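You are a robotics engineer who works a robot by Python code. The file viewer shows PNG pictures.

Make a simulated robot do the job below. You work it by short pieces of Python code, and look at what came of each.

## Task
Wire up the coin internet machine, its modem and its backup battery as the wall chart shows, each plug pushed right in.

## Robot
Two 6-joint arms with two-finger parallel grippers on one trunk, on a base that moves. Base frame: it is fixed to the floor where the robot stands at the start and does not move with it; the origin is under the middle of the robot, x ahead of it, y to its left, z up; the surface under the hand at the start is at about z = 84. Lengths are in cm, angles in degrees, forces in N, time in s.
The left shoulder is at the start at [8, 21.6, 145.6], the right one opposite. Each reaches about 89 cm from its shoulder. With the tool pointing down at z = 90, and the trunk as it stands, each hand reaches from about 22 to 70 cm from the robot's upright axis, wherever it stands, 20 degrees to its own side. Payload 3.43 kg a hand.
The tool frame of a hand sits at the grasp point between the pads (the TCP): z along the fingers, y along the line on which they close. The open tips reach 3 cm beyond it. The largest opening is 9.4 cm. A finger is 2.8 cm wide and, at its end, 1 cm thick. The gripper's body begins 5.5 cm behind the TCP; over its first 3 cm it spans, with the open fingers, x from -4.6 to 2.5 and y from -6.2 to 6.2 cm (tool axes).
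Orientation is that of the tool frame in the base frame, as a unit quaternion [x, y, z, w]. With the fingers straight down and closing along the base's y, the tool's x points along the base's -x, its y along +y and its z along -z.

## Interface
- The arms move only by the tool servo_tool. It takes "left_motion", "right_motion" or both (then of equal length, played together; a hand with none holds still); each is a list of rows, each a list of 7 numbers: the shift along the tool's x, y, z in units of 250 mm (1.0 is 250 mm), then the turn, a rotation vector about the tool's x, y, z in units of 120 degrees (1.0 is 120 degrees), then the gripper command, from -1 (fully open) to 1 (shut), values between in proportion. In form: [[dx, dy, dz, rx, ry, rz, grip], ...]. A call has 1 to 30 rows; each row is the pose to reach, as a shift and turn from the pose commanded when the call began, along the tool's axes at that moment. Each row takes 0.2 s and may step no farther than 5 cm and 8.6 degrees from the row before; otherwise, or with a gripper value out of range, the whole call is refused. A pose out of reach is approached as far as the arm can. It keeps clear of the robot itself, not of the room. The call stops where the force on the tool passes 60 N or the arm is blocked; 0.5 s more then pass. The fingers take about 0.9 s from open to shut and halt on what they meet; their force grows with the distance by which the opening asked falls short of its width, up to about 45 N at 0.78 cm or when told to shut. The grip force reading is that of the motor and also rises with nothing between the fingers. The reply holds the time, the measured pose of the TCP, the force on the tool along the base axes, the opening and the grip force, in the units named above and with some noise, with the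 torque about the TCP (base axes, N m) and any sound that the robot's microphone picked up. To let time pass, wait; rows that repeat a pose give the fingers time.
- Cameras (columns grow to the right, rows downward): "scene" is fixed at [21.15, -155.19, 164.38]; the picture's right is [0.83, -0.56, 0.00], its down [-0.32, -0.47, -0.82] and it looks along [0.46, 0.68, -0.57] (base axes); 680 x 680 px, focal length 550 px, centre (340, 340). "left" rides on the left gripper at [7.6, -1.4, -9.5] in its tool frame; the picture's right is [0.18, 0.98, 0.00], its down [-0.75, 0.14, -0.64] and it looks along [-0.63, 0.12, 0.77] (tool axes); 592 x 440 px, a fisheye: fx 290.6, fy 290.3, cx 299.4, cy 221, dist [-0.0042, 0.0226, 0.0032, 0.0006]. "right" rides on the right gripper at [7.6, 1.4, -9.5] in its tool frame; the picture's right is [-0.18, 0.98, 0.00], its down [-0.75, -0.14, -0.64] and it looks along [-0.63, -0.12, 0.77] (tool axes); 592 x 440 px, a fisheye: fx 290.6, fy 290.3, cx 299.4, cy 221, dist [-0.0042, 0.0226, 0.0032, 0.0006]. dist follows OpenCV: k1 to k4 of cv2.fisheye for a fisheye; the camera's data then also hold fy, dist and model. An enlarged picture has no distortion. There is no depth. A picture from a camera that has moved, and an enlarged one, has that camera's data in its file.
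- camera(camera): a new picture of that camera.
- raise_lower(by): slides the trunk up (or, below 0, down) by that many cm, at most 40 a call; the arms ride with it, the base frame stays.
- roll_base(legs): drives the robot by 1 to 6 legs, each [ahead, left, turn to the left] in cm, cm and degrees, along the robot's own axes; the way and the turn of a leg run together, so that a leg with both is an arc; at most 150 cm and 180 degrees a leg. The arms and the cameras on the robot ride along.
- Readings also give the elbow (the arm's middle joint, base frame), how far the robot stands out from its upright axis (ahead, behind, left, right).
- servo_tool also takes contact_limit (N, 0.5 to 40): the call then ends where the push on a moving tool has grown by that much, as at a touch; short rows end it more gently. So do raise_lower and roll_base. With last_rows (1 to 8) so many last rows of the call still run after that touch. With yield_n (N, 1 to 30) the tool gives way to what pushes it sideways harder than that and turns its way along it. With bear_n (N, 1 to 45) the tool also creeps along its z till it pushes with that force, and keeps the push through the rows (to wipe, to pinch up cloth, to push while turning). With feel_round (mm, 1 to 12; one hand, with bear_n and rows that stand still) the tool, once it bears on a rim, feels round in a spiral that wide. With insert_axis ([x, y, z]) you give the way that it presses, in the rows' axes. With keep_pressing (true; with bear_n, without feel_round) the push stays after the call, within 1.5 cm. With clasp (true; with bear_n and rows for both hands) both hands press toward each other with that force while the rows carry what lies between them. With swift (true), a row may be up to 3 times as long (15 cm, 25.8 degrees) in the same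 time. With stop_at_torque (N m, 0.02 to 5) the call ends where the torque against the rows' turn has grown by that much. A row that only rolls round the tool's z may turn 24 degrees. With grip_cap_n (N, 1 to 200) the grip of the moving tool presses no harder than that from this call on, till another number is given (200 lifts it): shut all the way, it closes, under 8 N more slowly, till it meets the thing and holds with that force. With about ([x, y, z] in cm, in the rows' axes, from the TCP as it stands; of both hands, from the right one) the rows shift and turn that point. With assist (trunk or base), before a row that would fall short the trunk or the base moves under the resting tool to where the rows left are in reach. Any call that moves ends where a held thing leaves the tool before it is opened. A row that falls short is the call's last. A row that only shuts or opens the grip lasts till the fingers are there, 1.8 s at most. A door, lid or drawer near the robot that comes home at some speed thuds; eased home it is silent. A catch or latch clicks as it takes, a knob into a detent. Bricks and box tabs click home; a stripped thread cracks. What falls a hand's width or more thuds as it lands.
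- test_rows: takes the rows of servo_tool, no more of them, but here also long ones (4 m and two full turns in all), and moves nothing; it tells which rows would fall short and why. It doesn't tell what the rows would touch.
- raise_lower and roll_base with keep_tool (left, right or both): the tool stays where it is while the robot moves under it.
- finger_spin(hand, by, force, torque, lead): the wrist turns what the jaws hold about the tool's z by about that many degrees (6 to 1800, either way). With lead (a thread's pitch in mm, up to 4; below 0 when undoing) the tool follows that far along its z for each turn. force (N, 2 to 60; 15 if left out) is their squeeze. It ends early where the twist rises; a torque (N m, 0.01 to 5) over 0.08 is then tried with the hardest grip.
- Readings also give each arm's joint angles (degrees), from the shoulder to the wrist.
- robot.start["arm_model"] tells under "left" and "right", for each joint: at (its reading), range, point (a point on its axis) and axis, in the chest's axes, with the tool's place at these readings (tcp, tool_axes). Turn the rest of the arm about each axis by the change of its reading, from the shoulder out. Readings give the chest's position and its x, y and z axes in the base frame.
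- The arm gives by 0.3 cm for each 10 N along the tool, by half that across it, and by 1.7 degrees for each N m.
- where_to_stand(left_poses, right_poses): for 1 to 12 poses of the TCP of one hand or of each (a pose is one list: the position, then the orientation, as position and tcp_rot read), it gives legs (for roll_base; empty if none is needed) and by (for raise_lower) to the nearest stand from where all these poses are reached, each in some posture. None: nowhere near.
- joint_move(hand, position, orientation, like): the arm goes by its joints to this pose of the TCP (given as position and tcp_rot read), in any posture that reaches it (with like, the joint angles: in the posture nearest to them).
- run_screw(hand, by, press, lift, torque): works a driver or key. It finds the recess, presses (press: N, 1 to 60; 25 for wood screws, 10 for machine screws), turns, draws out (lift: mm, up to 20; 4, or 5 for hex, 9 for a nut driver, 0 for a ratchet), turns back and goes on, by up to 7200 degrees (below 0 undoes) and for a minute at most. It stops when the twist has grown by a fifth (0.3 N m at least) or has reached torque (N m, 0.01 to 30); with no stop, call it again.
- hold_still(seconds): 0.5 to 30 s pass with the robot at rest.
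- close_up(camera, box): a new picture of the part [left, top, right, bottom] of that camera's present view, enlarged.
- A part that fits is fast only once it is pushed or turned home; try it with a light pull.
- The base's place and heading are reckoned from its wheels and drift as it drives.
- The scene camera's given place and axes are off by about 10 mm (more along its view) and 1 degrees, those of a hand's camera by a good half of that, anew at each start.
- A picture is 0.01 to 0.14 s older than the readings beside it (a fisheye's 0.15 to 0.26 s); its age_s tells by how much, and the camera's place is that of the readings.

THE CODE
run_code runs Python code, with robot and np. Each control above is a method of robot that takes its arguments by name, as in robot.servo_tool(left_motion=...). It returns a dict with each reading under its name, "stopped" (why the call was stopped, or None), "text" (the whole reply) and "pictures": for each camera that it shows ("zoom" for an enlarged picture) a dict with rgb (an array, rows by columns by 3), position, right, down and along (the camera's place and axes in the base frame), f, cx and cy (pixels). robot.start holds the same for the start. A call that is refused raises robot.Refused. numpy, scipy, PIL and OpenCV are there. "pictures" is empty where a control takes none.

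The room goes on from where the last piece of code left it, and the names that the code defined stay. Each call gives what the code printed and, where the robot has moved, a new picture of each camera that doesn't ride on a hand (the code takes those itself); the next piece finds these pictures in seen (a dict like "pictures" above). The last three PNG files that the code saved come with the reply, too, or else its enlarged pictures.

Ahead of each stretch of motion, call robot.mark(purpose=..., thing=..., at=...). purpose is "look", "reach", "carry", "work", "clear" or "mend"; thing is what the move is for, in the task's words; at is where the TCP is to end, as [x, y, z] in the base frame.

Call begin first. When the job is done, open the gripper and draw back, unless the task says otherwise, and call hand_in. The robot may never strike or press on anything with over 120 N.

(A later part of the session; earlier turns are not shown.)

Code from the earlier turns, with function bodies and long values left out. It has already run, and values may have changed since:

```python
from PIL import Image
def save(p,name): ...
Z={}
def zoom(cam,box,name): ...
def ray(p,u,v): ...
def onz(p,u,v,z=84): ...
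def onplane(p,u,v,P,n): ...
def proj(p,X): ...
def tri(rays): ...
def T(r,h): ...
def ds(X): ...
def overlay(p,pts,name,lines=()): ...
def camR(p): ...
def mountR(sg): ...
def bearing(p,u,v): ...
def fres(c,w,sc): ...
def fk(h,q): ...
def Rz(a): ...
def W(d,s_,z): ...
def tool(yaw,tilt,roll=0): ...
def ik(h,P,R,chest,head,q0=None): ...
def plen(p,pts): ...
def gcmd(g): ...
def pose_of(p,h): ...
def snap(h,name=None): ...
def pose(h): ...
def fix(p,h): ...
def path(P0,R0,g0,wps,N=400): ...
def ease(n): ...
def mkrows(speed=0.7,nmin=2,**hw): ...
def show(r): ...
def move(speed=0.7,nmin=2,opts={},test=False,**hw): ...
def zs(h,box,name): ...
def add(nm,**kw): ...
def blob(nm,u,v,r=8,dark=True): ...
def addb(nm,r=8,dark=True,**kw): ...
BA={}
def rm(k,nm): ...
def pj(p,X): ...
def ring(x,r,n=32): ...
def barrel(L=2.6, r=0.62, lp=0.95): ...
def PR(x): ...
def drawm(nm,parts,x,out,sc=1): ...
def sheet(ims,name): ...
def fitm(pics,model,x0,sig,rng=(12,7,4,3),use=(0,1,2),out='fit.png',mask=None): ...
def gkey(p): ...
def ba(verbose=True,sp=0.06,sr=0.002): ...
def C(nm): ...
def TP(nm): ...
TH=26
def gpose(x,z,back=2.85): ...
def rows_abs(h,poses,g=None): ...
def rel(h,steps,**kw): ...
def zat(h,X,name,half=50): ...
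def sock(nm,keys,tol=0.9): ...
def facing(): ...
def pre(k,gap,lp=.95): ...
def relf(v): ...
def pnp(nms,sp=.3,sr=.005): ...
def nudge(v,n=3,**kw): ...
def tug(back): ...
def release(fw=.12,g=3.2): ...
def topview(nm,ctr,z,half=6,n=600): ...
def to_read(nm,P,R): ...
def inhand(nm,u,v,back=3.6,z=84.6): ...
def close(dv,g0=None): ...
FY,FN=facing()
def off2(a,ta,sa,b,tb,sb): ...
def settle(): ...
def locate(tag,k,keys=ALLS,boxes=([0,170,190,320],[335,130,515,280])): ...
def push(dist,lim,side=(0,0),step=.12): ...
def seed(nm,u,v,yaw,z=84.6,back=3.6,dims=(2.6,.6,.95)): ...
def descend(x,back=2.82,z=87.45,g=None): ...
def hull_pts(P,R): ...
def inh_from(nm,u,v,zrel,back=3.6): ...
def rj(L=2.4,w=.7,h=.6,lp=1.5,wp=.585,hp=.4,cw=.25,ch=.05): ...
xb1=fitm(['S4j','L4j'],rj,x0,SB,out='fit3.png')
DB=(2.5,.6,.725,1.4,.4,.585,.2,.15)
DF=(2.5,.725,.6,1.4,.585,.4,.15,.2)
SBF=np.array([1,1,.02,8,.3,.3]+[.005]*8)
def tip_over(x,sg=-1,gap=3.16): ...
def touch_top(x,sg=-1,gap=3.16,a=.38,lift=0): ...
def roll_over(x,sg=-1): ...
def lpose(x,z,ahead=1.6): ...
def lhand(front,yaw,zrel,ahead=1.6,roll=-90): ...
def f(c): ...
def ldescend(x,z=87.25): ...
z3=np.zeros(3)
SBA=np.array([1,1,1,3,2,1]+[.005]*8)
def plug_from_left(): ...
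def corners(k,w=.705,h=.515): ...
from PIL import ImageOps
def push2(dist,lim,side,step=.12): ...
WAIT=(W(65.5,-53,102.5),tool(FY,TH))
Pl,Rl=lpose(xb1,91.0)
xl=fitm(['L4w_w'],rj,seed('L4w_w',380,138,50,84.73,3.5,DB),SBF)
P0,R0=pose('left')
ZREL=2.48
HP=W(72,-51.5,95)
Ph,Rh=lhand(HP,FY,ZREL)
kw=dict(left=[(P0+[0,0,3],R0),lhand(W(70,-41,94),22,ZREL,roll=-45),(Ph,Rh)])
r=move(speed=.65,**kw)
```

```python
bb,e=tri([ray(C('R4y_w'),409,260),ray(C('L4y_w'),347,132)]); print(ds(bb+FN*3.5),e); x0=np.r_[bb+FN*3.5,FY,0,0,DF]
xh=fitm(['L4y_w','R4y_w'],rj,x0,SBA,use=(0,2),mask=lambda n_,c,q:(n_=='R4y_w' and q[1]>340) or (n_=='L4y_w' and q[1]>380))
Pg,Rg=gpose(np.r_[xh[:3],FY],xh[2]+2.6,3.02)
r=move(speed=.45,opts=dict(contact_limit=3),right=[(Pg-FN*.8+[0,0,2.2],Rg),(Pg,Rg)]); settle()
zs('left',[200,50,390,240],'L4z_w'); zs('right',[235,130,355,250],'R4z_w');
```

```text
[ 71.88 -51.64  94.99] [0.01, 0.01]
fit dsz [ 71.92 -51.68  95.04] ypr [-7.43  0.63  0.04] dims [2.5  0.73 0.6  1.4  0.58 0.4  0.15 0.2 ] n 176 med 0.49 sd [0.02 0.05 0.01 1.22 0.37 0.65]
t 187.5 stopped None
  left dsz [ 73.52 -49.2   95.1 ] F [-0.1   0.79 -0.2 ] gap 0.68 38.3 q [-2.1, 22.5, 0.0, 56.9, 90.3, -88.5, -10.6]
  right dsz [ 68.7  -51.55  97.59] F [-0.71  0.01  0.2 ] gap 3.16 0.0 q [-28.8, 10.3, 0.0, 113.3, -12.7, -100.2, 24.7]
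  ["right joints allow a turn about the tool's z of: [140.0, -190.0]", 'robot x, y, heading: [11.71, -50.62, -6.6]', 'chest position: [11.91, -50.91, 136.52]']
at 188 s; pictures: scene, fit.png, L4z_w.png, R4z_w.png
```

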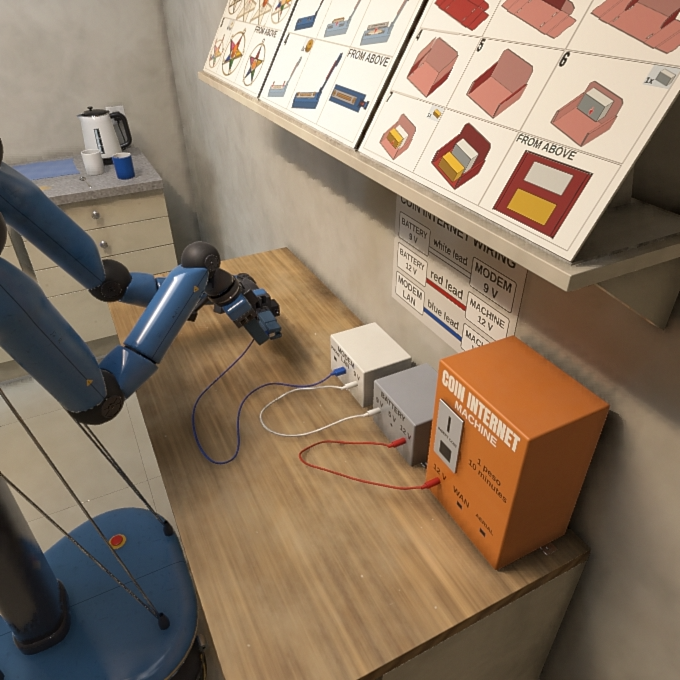

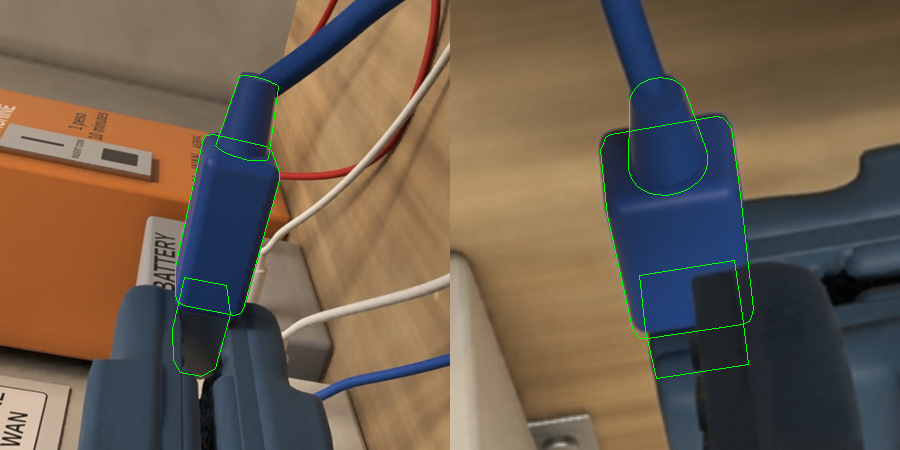

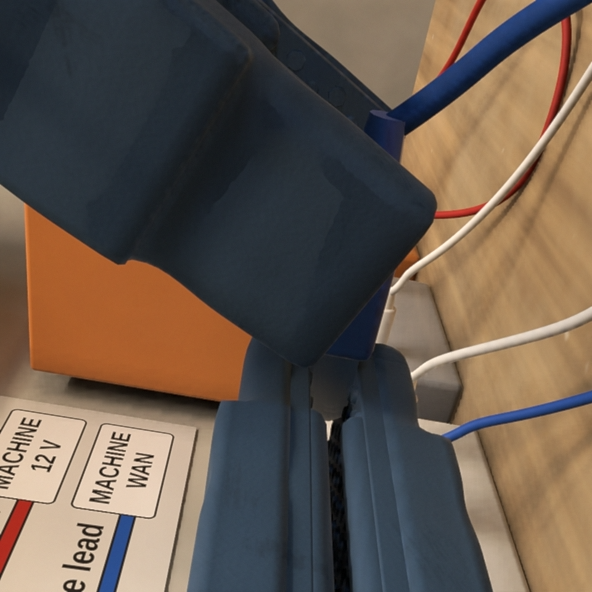

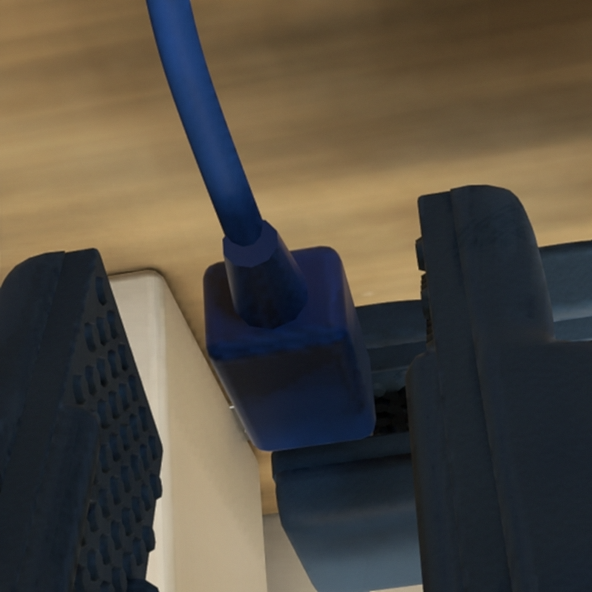

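```python
dv=Rz(FY)@np.array([0,.07,0])
r=rel('right',[(dv*.6,gcmd(2.7)),(dv,gcmd(2.1)),(dv,gcmd(1.6)),(dv,1.0),(dv,1.0)]); assert 1.25<r['right_finger_gap']<1.5
r=rel('left',[(z3,gcmd(2.6))])
INH=np.array([3.05,0,-2.73])
robot.mark(purpose='carry',thing='blue lead plug to machine WAN',at=list(pre('wan',0,0)[0]))
Pp,Rp=pre('wan',.65,1.4); Pp=Pp+W(0,.3,0); P0,R0=pose('right'); PL,RL=pose('left')
kw=dict(right=[(P0+W(-.2,-3,0),R0),(W(70,-75,104),Rp),(W(73,-100,100),Rp),(Pp-FN*1.5+[0,0,.7],Rp),(Pp,Rp)],left=[(PL+W(.1,3,0),RL),(W(67,-38,102),RL)])
move(test=True,**kw); r=move(speed=.6,**kw); settle()
o=locate('R5a','wan',['aer','b5'],([90,160,250,300],[470,110,590,240]))
zs('right',[235,130,355,250],'R5a_w'); zat('scene',BA['X']['wan'],'S5a',28); zat('left',BA['X']['wan'],'L5a',16);
```

```text
t 189.8 stopped None
  left dsz [ 73.53 -49.19  95.09] F [ 0.46 -0.45 -1.4 ] gap 0.68 38.9 q [-2.1, 22.5, 0.0, 56.8, 90.2, -88.5, -10.7]
  right dsz [ 68.75 -51.53  97.67] F [-1.29 -0.16  0.2 ] gap 1.37 45.2 q [-28.9, 10.3, 0.0, 113.3, -12.8, -100.3, 24.8]
  ["right joints allow a turn about the tool's z of: [140.0, -190.0]", 'robot x, y, heading: [11.71, -50.62, -6.6]', 'chest position: [11.91, -50.91, 136.52]']
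t 190.6 stopped None
  left dsz [ 73.55 -49.18  95.06] F [-0.26  0.47 -0.4 ] gap 2.58 0.1 q [-2.1, 22.6, 0.0, 56.6, 90.2, -88.5, -10.8]
  right dsz [ 68.78 -51.52  97.72] F [-0.18  0.68  0.  ] gap 1.37 45.0 q [-28.9, 10.4, 0.0, 113.3, -12.7, -100.3, 24.7]
  ["left joints allow a turn about the tool's z of: [160.0, -180.0]", 'robot x, y, heading: [11.71, -50.62, -6.6]', 'chest position: [11.91, -50.91, 136.52]']
every row is in reach
t 195.6 stopped None
  left dsz [ 67.15 -38.14 102.15] F [-0.06 -1.12 -0.7 ] gap 2.58 0.1 q [12.7, 11.0, 0.0, 86.3, 91.6, -103.1, 7.5]
  right dsz [  79.8  -105.74   91.55] F [ 0.11 -0.89 -0.3 ] gap 1.37 44.9 q [38.8, 37.1, 0.0, 59.7, 16.1, -76.3, -38.7]
  ["left joints allow a turn about the tool's z of: [180.0, -160.0]", "right joints allow a turn about the tool's z of: [210.0, -130.0]", 'robot x, y, heading: [11.71, -50.62, -6.6]', 'chest position: [11.92, -50.91, 136.52]']
  R5a_0 aer off cm 0.39 [481.7 314.3]
  R5a_1 b5 off cm 0.27 [449.9 342.9]
pose corr [-0.07 -0.28  0.24] [ 0.07 -0.03 -0.06] res 0.1 ['aer', 'b5']
front rel socket [-2.28  0.15  0.04] rot [ 0.23 -0.05 -0.35]
at 196 s; pictures: scene, R5a_w.png, S5a.png, L5a.png
```

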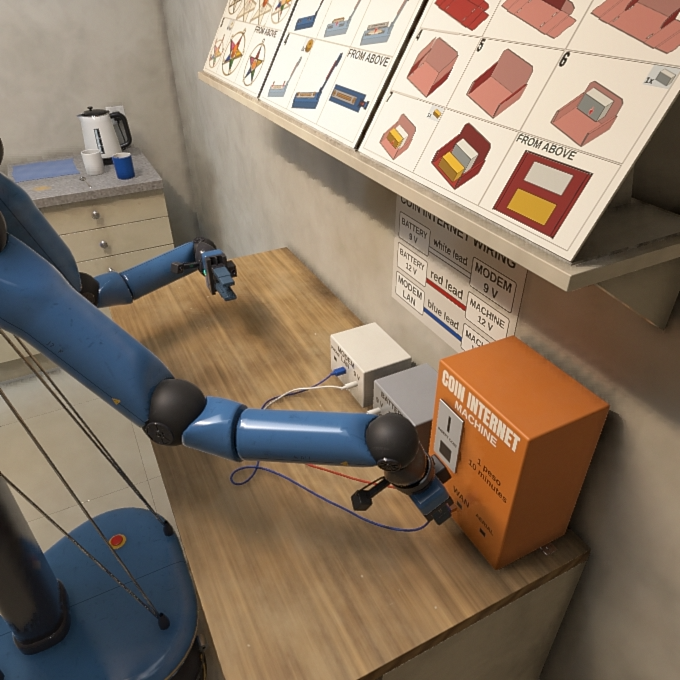

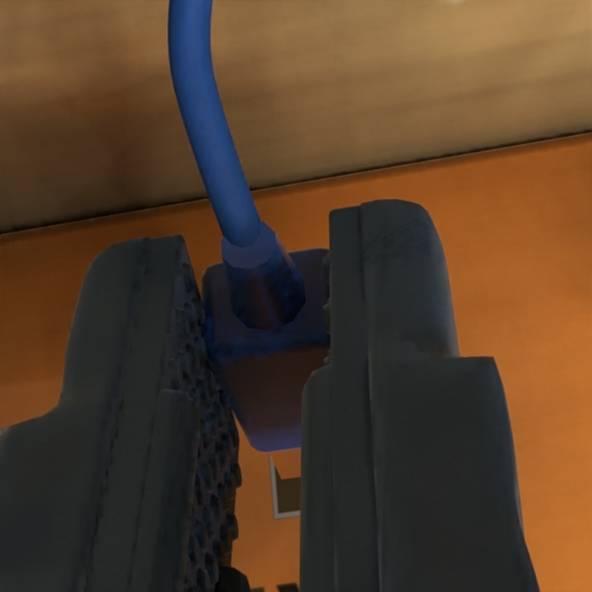

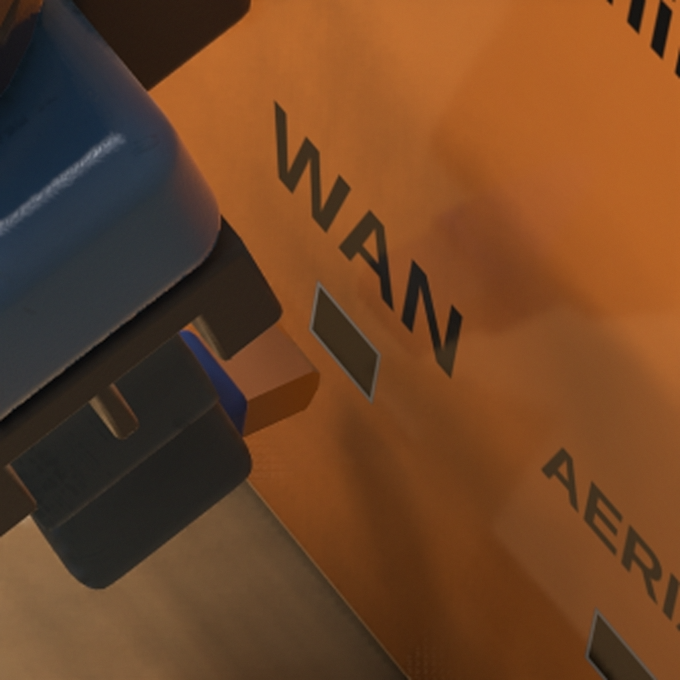

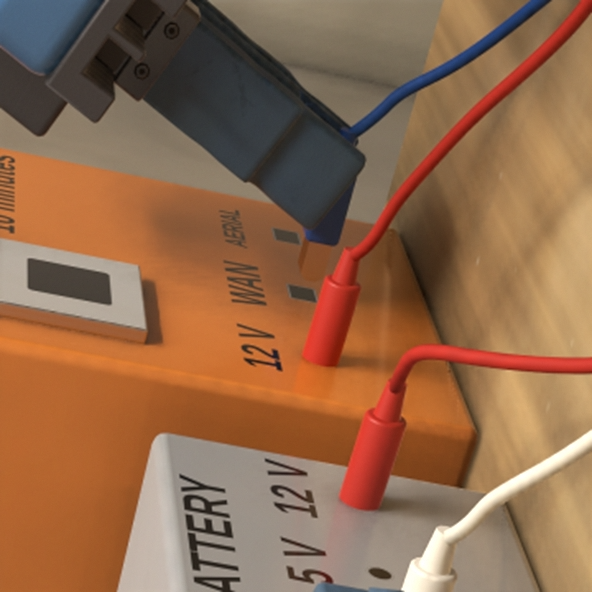

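```python
add('R5a_w',wantr=(274.5,518.5))
pnp(['R5a_0','R5a_1','R5a_w'],sp=.2,sr=.003); P,R=TP('R5a_w'); print(relf(P+R@tool(0,TH).T@INH-BA['X']['wan']))
print(proj(C('S5a'),BA['X']['wantr']),proj(C('S5a'),BA['X']['wanbr']))
X,e=tri([ray(C('R5a_w'),282,479),ray(C('S5a'),309,374)]); o=relf(X-BA['X']['wan'])-[1.1,-.585,.4]; print(o,e)
a=ImageOps.autocontrast(Image.fromarray(Z['S5a']['rgb']).crop([220,270,400,450]).resize((720,720),Image.BICUBIC),preserve_tone=True)
b=ImageOps.autocontrast(Image.fromarray(Z['L5a']['rgb']).crop([260,210,380,330]).resize((720,720),Image.BICUBIC),preserve_tone=True); sheet([a,b],'o.png')
c=C('L5a'); d0=np.array([302.5,294])-proj(c,BA['X']['wan']); fr=BA['X']['wan']+Rz(FY)@o
print([ (proj(c,fr+Rz(FY)@np.array(q))+d0).round(0) for q in ([1.1,.585,.4],[1.1,.585,-.4],[0,.725,-.6])])
```

```text
pose corr [-0.07 -0.27  0.24] [ 0.06 -0.02 -0.09] res 0.4 ['aer', 'b5', 'wantr']
[-2.29  0.15  0.04]
[379.69 354.31] [371.03 403.04]
[-2.06  0.16 -0.03] [0.02, 0.02]
[array([301., 272.]), array([324., 277.]), array([338., 248.])]
at 196 s; pictures: o.png
```

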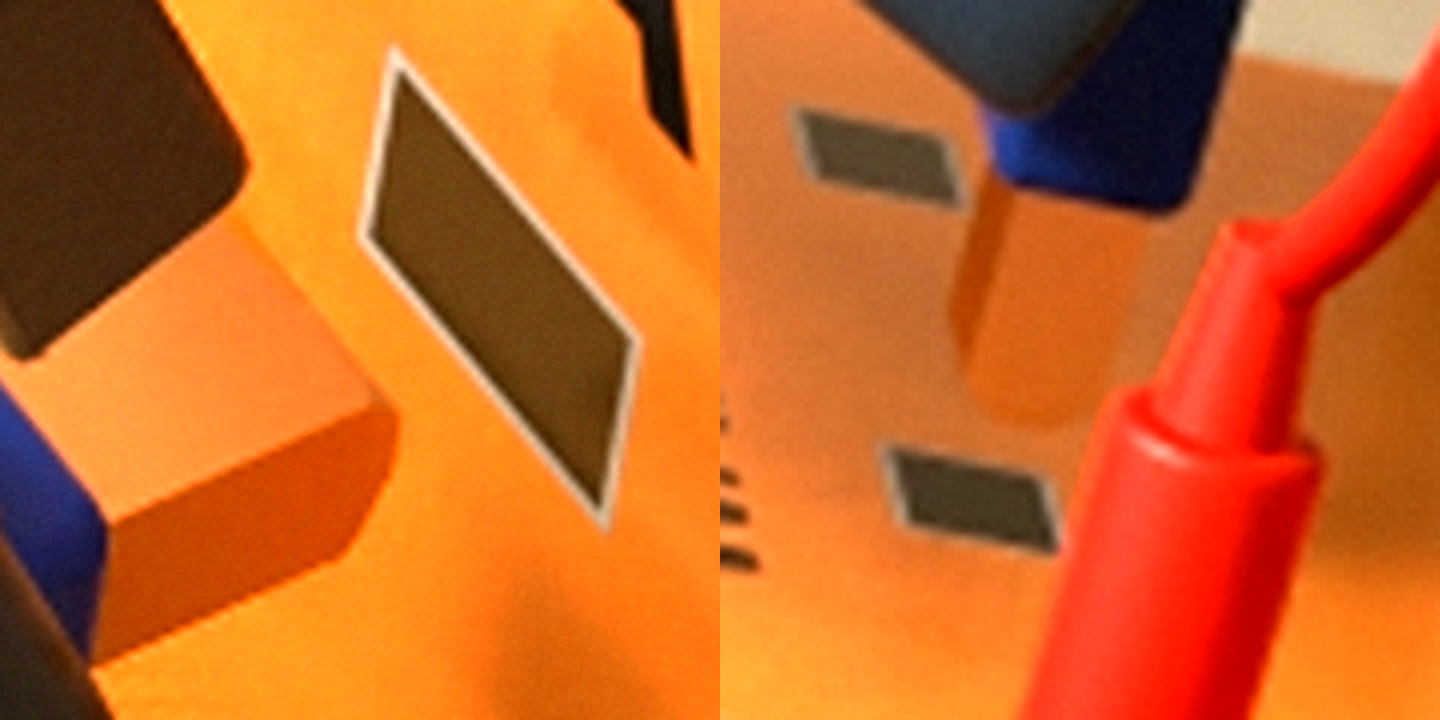

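```python
robot.mark(purpose='work',thing='blue plug into machine WAN',at=list(pre('wan',0,0)[0]))
r=push(2.82,18,(-.14,.03),step=.14)
zs('right',[235,130,355,250],'R5b_w'); zat('scene',BA['X']['wan'],'S5b',28); zat('left',BA['X']['wan'],'L5b',16);
```

```text
t 200.6 stopped None
  left dsz [ 66.95 -38.23 102.21] F [-0.97  0.49  0.1 ] gap 2.58 0.1 q [12.6, 11.0, 0.0, 86.3, 91.7, -103.1, 7.5]
  right dsz [  81.67 -105.94   91.72] F [-13.72   0.13   1.1 ] gap 1.37 44.7 q [37.4, 42.2, 0.0, 50.7, 15.4, -72.9, -38.3]
  ["right joints allow a turn about the tool's z of: [210.0, -130.0]", 'robot x, y, heading: [11.7, -50.62, -6.6]', 'chest position: [11.59, -50.72, 136.61]', 'heard: snap']
went [ 2.1 -0.2  0.2] torque [0.04, 0.28, 0.03]
at 201 s; pictures: scene, R5b_w.png, S5b.png, L5b.png
```

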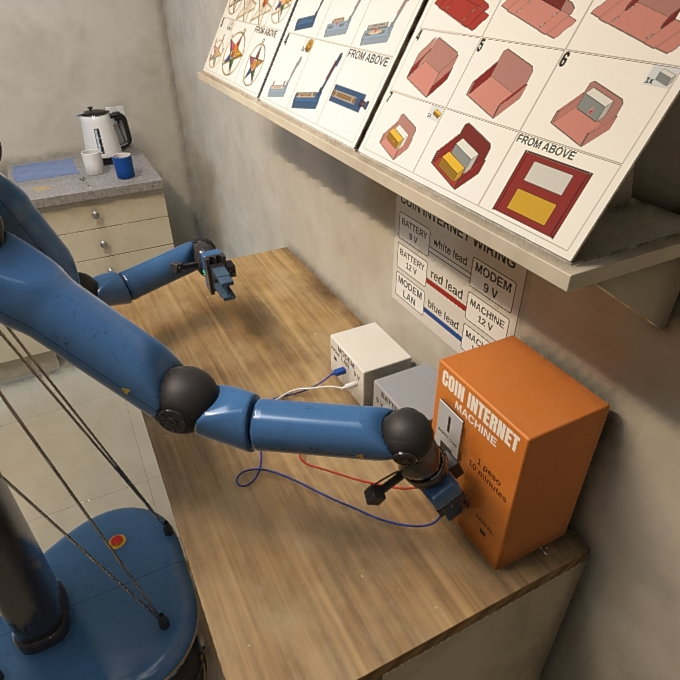

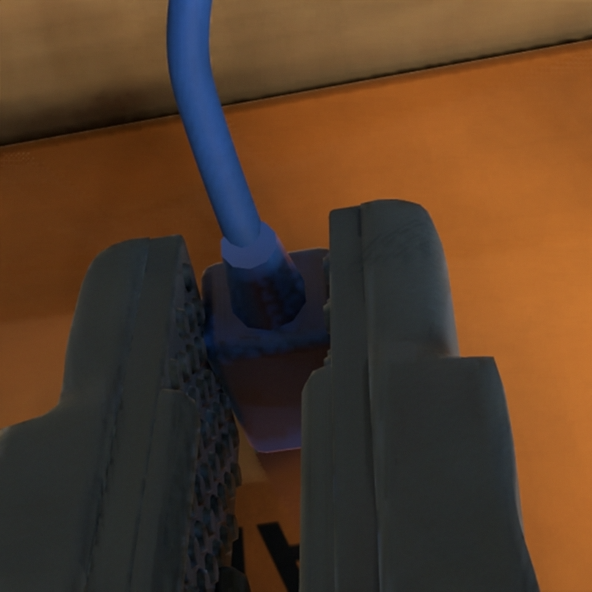

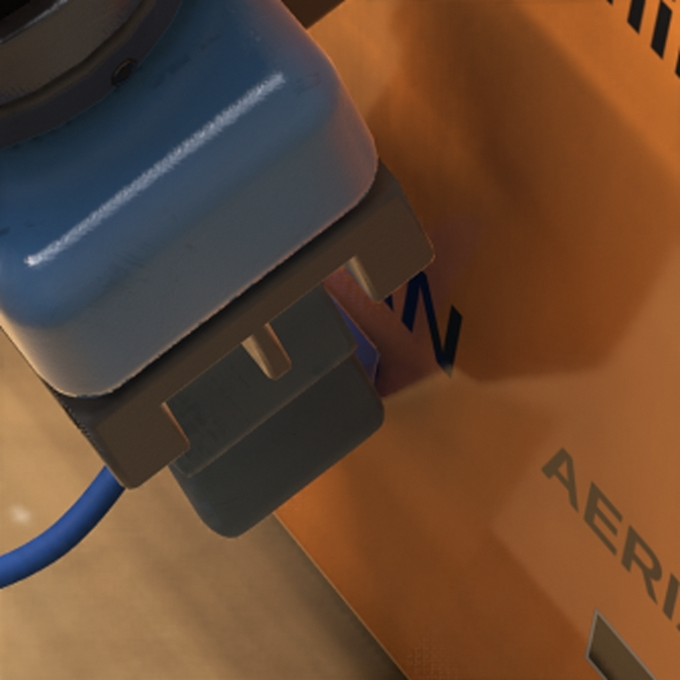

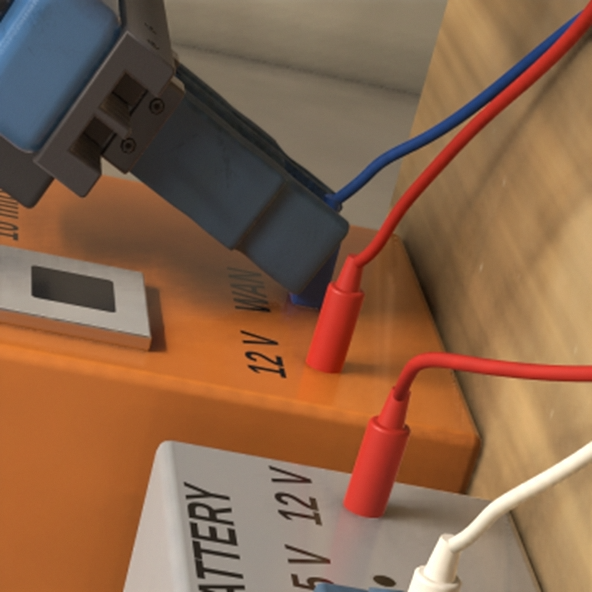

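```python
r=tug(.86); assert ds(np.array(r['right_ft_force']))[0]>1.0
robot.mark(purpose='clear',thing='blue plug in machine WAN',at=list(W(65,-100,105)))
r=release(.15); P0,R0=pose('right'); PL,RL=pose('left')
kw=dict(right=[(P0+W(-1.8,0,4),R0),(W(65,-100,105),tool(FY,32),-1.0)],left=[(PL,RL,-1.0)])
move(test=True,**kw); r=move(speed=.6,**kw); settle()
ims=[]
for k,mod,dm in (('lan',rj,DF),('o9',barrel,(2.6,.6,.95)),('b9',barrel,(2.6,.6,.95)),('b12',barrel,(2.6,.6,.95)),('m12',barrel,(2.6,.6,.95)),('wan',rj,DF)):
    zat('right',BA['X'][k],'RF'+k,30); ims.append(Image.fromarray(Z['RF'+k]['rgb']).rotate(180).resize((300,300)))
zat('left',BA['X']['b12'],'LF',75); snap('right','RF'); Image.fromarray(Z['RF']['rgb']).rotate(180).save('RF.png'); sheet(ims,'all.png')
```

```text
t 201.9 stopped None
  left dsz [ 67.22 -38.13 101.97] F [-0.62  0.13 -0.3 ] gap 2.58 0.1 q [12.6, 11.0, 0.0, 86.3, 91.7, -103.1, 7.5]
  right dsz [  81.75 -105.93   91.67] F [ 3.88 -1.24 -0.4 ] gap 1.37 45.1 q [37.8, 40.6, 0.0, 53.5, 16.0, -73.2, -38.5]
  ["right joints allow a turn about the tool's z of: [210.0, -130.0]", 'robot x, y, heading: [11.73, -50.62, -6.5]', 'chest position: [11.88, -50.87, 136.51]']
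went [-0.14  0.15  0.01]
t 202.6 stopped None
  left dsz [ 67.08 -38.21 102.09] F [-0.36  0.46  0.  ] gap 2.58 0.1 q [12.6, 11.0, 0.0, 86.3, 91.7, -103.1, 7.5]
  right dsz [  81.76 -105.86   91.61] F [ 0.78  0.2  -1.  ] gap 3.19 0.0 q [37.7, 40.9, 0.0, 52.9, 15.9, -73.3, -38.4]
  ["right joints allow a turn about the tool's z of: [210.0, -130.0]", 'robot x, y, heading: [11.69, -50.61, -6.6]', 'chest position: [11.9, -50.89, 136.6]']
every row is in reach
t 205.1 stopped None
  left dsz [ 67.05 -38.1  102.01] F [ 0.82 -0.1  -0.3 ] gap 9.16 0.0 q [12.6, 11.1, 0.0, 86.1, 91.7, -103.2, 7.5]
  right dsz [  64.92 -100.    104.99] F [ 0.67 -0.52  0.6 ] gap 9.18 0.1 q [47.0, 18.3, 0.0, 114.9, 23.6, -108.3, -34.0]
  ["left joints allow a turn about the tool's z of: [180.0, -160.0]", "right joints allow a turn about the tool's z of: [200.0, -130.0]", 'robot x, y, heading: [11.71, -50.62, -6.6]', 'chest position: [11.92, -50.89, 136.61]']
at 206 s; pictures: scene, LF.png, RF.png, all.png
```

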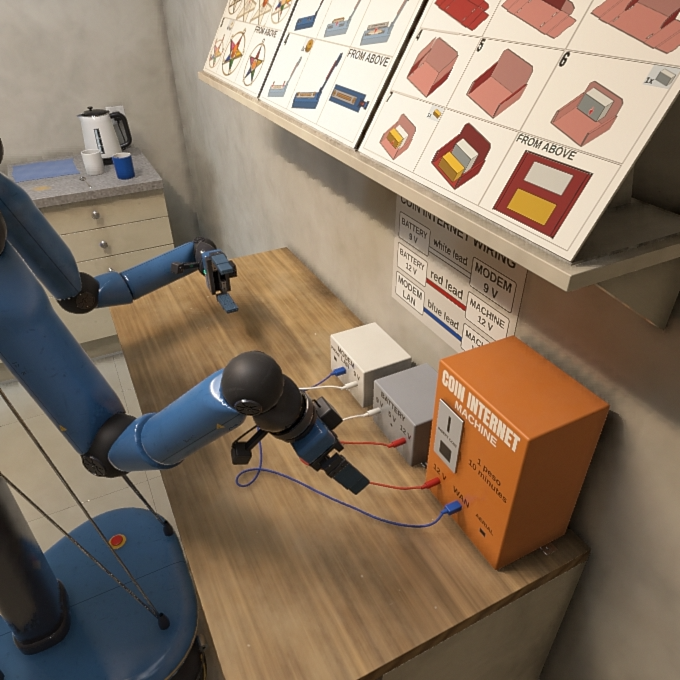

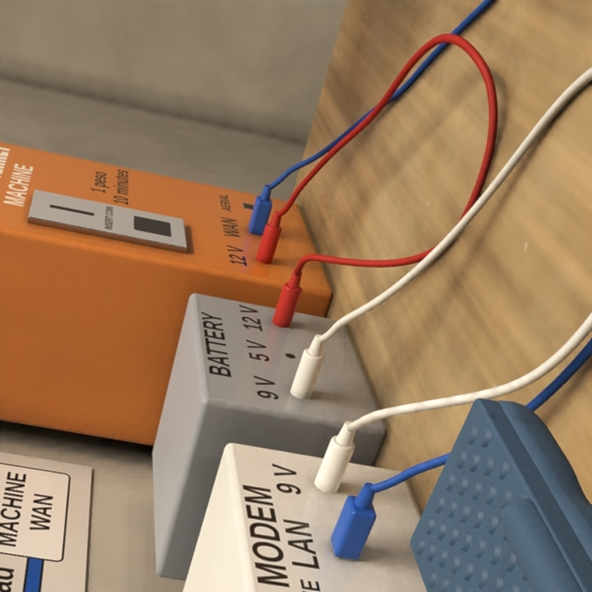

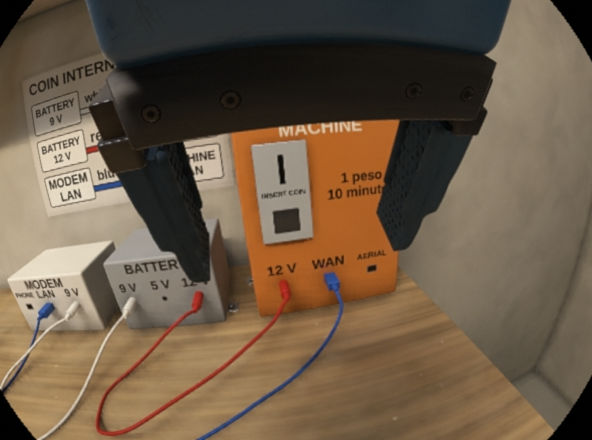

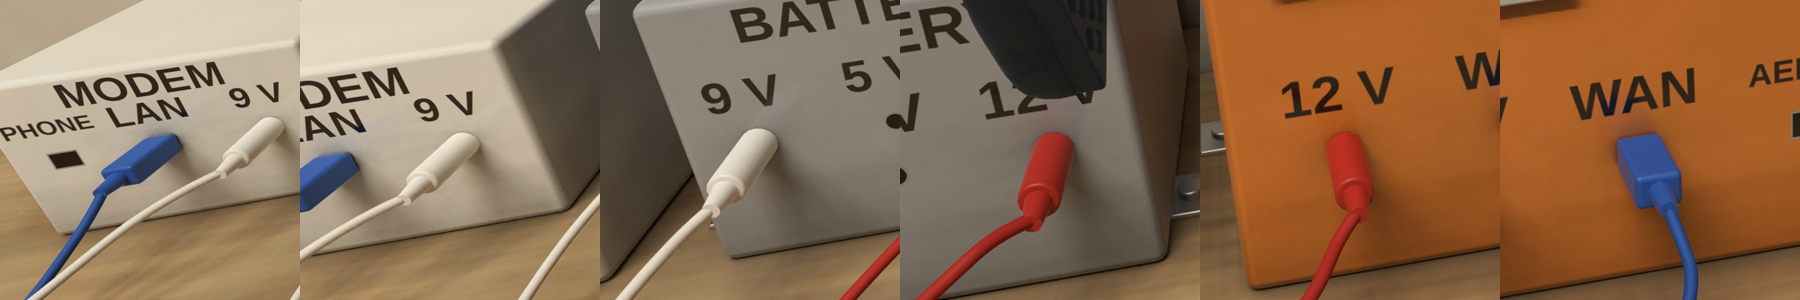

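```python
ims=[]
for k,mod,dm in (('lan',rj,DF),('o9',barrel,(2.6,.6,.95)),('b9',barrel,(2.6,.6,.95)),('b12',barrel,(2.6,.6,.95)),('m12',barrel,(2.6,.6,.95)),('wan',rj,DF)):
    zat('scene',BA['X'][k]-FN,'SF'+k,28)
    x=fitm(['SF'+k],mod,np.r_[BA['X'][k],FY,0,0,dm],np.array([1,.02,.02,1,1,.01]+[.005]*len(dm)),use=(0,2)); print(k,'body front vs face (cm)',relf(x[:3]-BA['X'][k]))
    ims.append(Image.fromarray(Z['SF'+k]['rgb']).crop([120,120,560,560]).resize((300,300)))
sheet(ims,'all.png')
```

```text
fit dsz [ 85.11 -64.3   89.01] ypr [-7.25 -0.04 -0.  ] dims [2.5  0.72 0.6  1.4  0.58 0.4  0.15 0.2 ] n 103 med 0.47 sd [0.03 0.02 0.02 0.78 0.72 0.01]
lan body front vs face (cm) [-0.05 -0.    0.  ]
fit dsz [ 85.16 -69.69  89.  ] ypr [-6.77  0.55  0.  ] dims [2.6  0.6  0.95] n 102 med 0.44 sd [0.03 0.02 0.02 0.74 0.71 0.01]
o9 body front vs face (cm) [ 0.02 -0.   -0.01]
fit dsz [ 85.14 -79.4   89.02] ypr [-7.33  0.11 -0.  ] dims [2.6  0.6  0.95] n 115 med 0.49 sd [0.03 0.02 0.02 0.69 0.73 0.01]
b9 body front vs face (cm) [0.03 0.01 0.  ]
fit dsz [ 85.1  -89.01  89.01] ypr [-7.26  0.12  0.  ] dims [2.6  0.6  0.95] n 125 med 0.47 sd [0.03 0.01 0.02 0.65 0.76 0.01]
b12 body front vs face (cm) [ 0.02 -0.01 -0.01]
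fit dsz [  85.06 -100.04   89.03] ypr [-6.84  0.51  0.  ] dims [2.6  0.61 0.95] n 138 med 0.46 sd [0.02 0.01 0.02 0.55 0.77 0.01]
m12 body front vs face (cm) [ 0.03 -0.01 -0.01]
fit dsz [  84.96 -106.05   89.06] ypr [-7.62 -0.22 -0.  ] dims [2.5  0.73 0.6  1.4  0.58 0.4  0.15 0.2 ] n 134 med 0.46 sd [0.02 0.01 0.02 0.53 0.83 0.01]
wan body front vs face (cm) [-0.04 -0.    0.  ]
at 206 s; pictures: SFwan.png, fit.png, all.png
```

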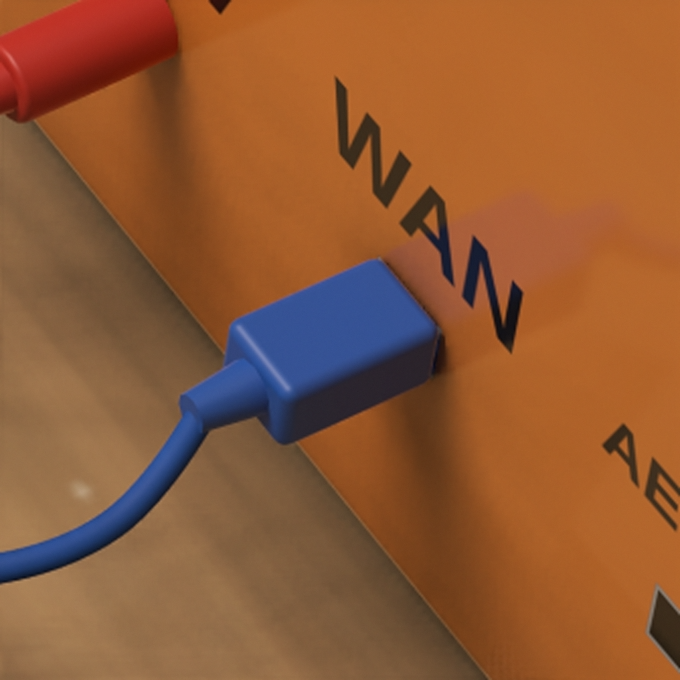

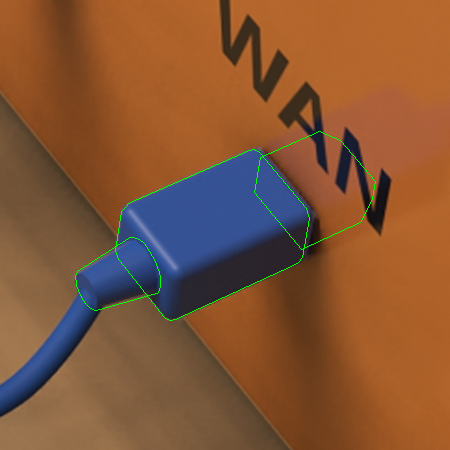

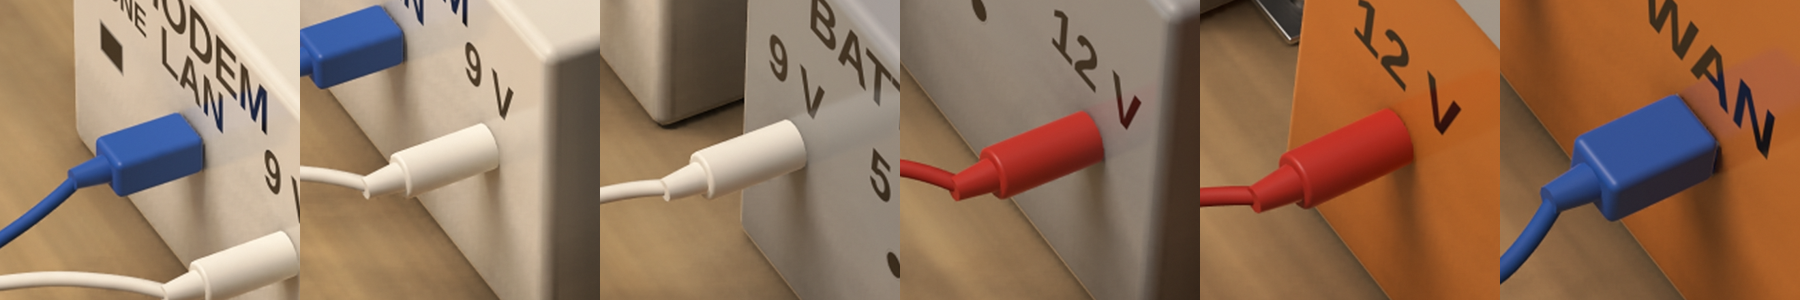

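Request:
hand_in()

```text
Handed in.
```

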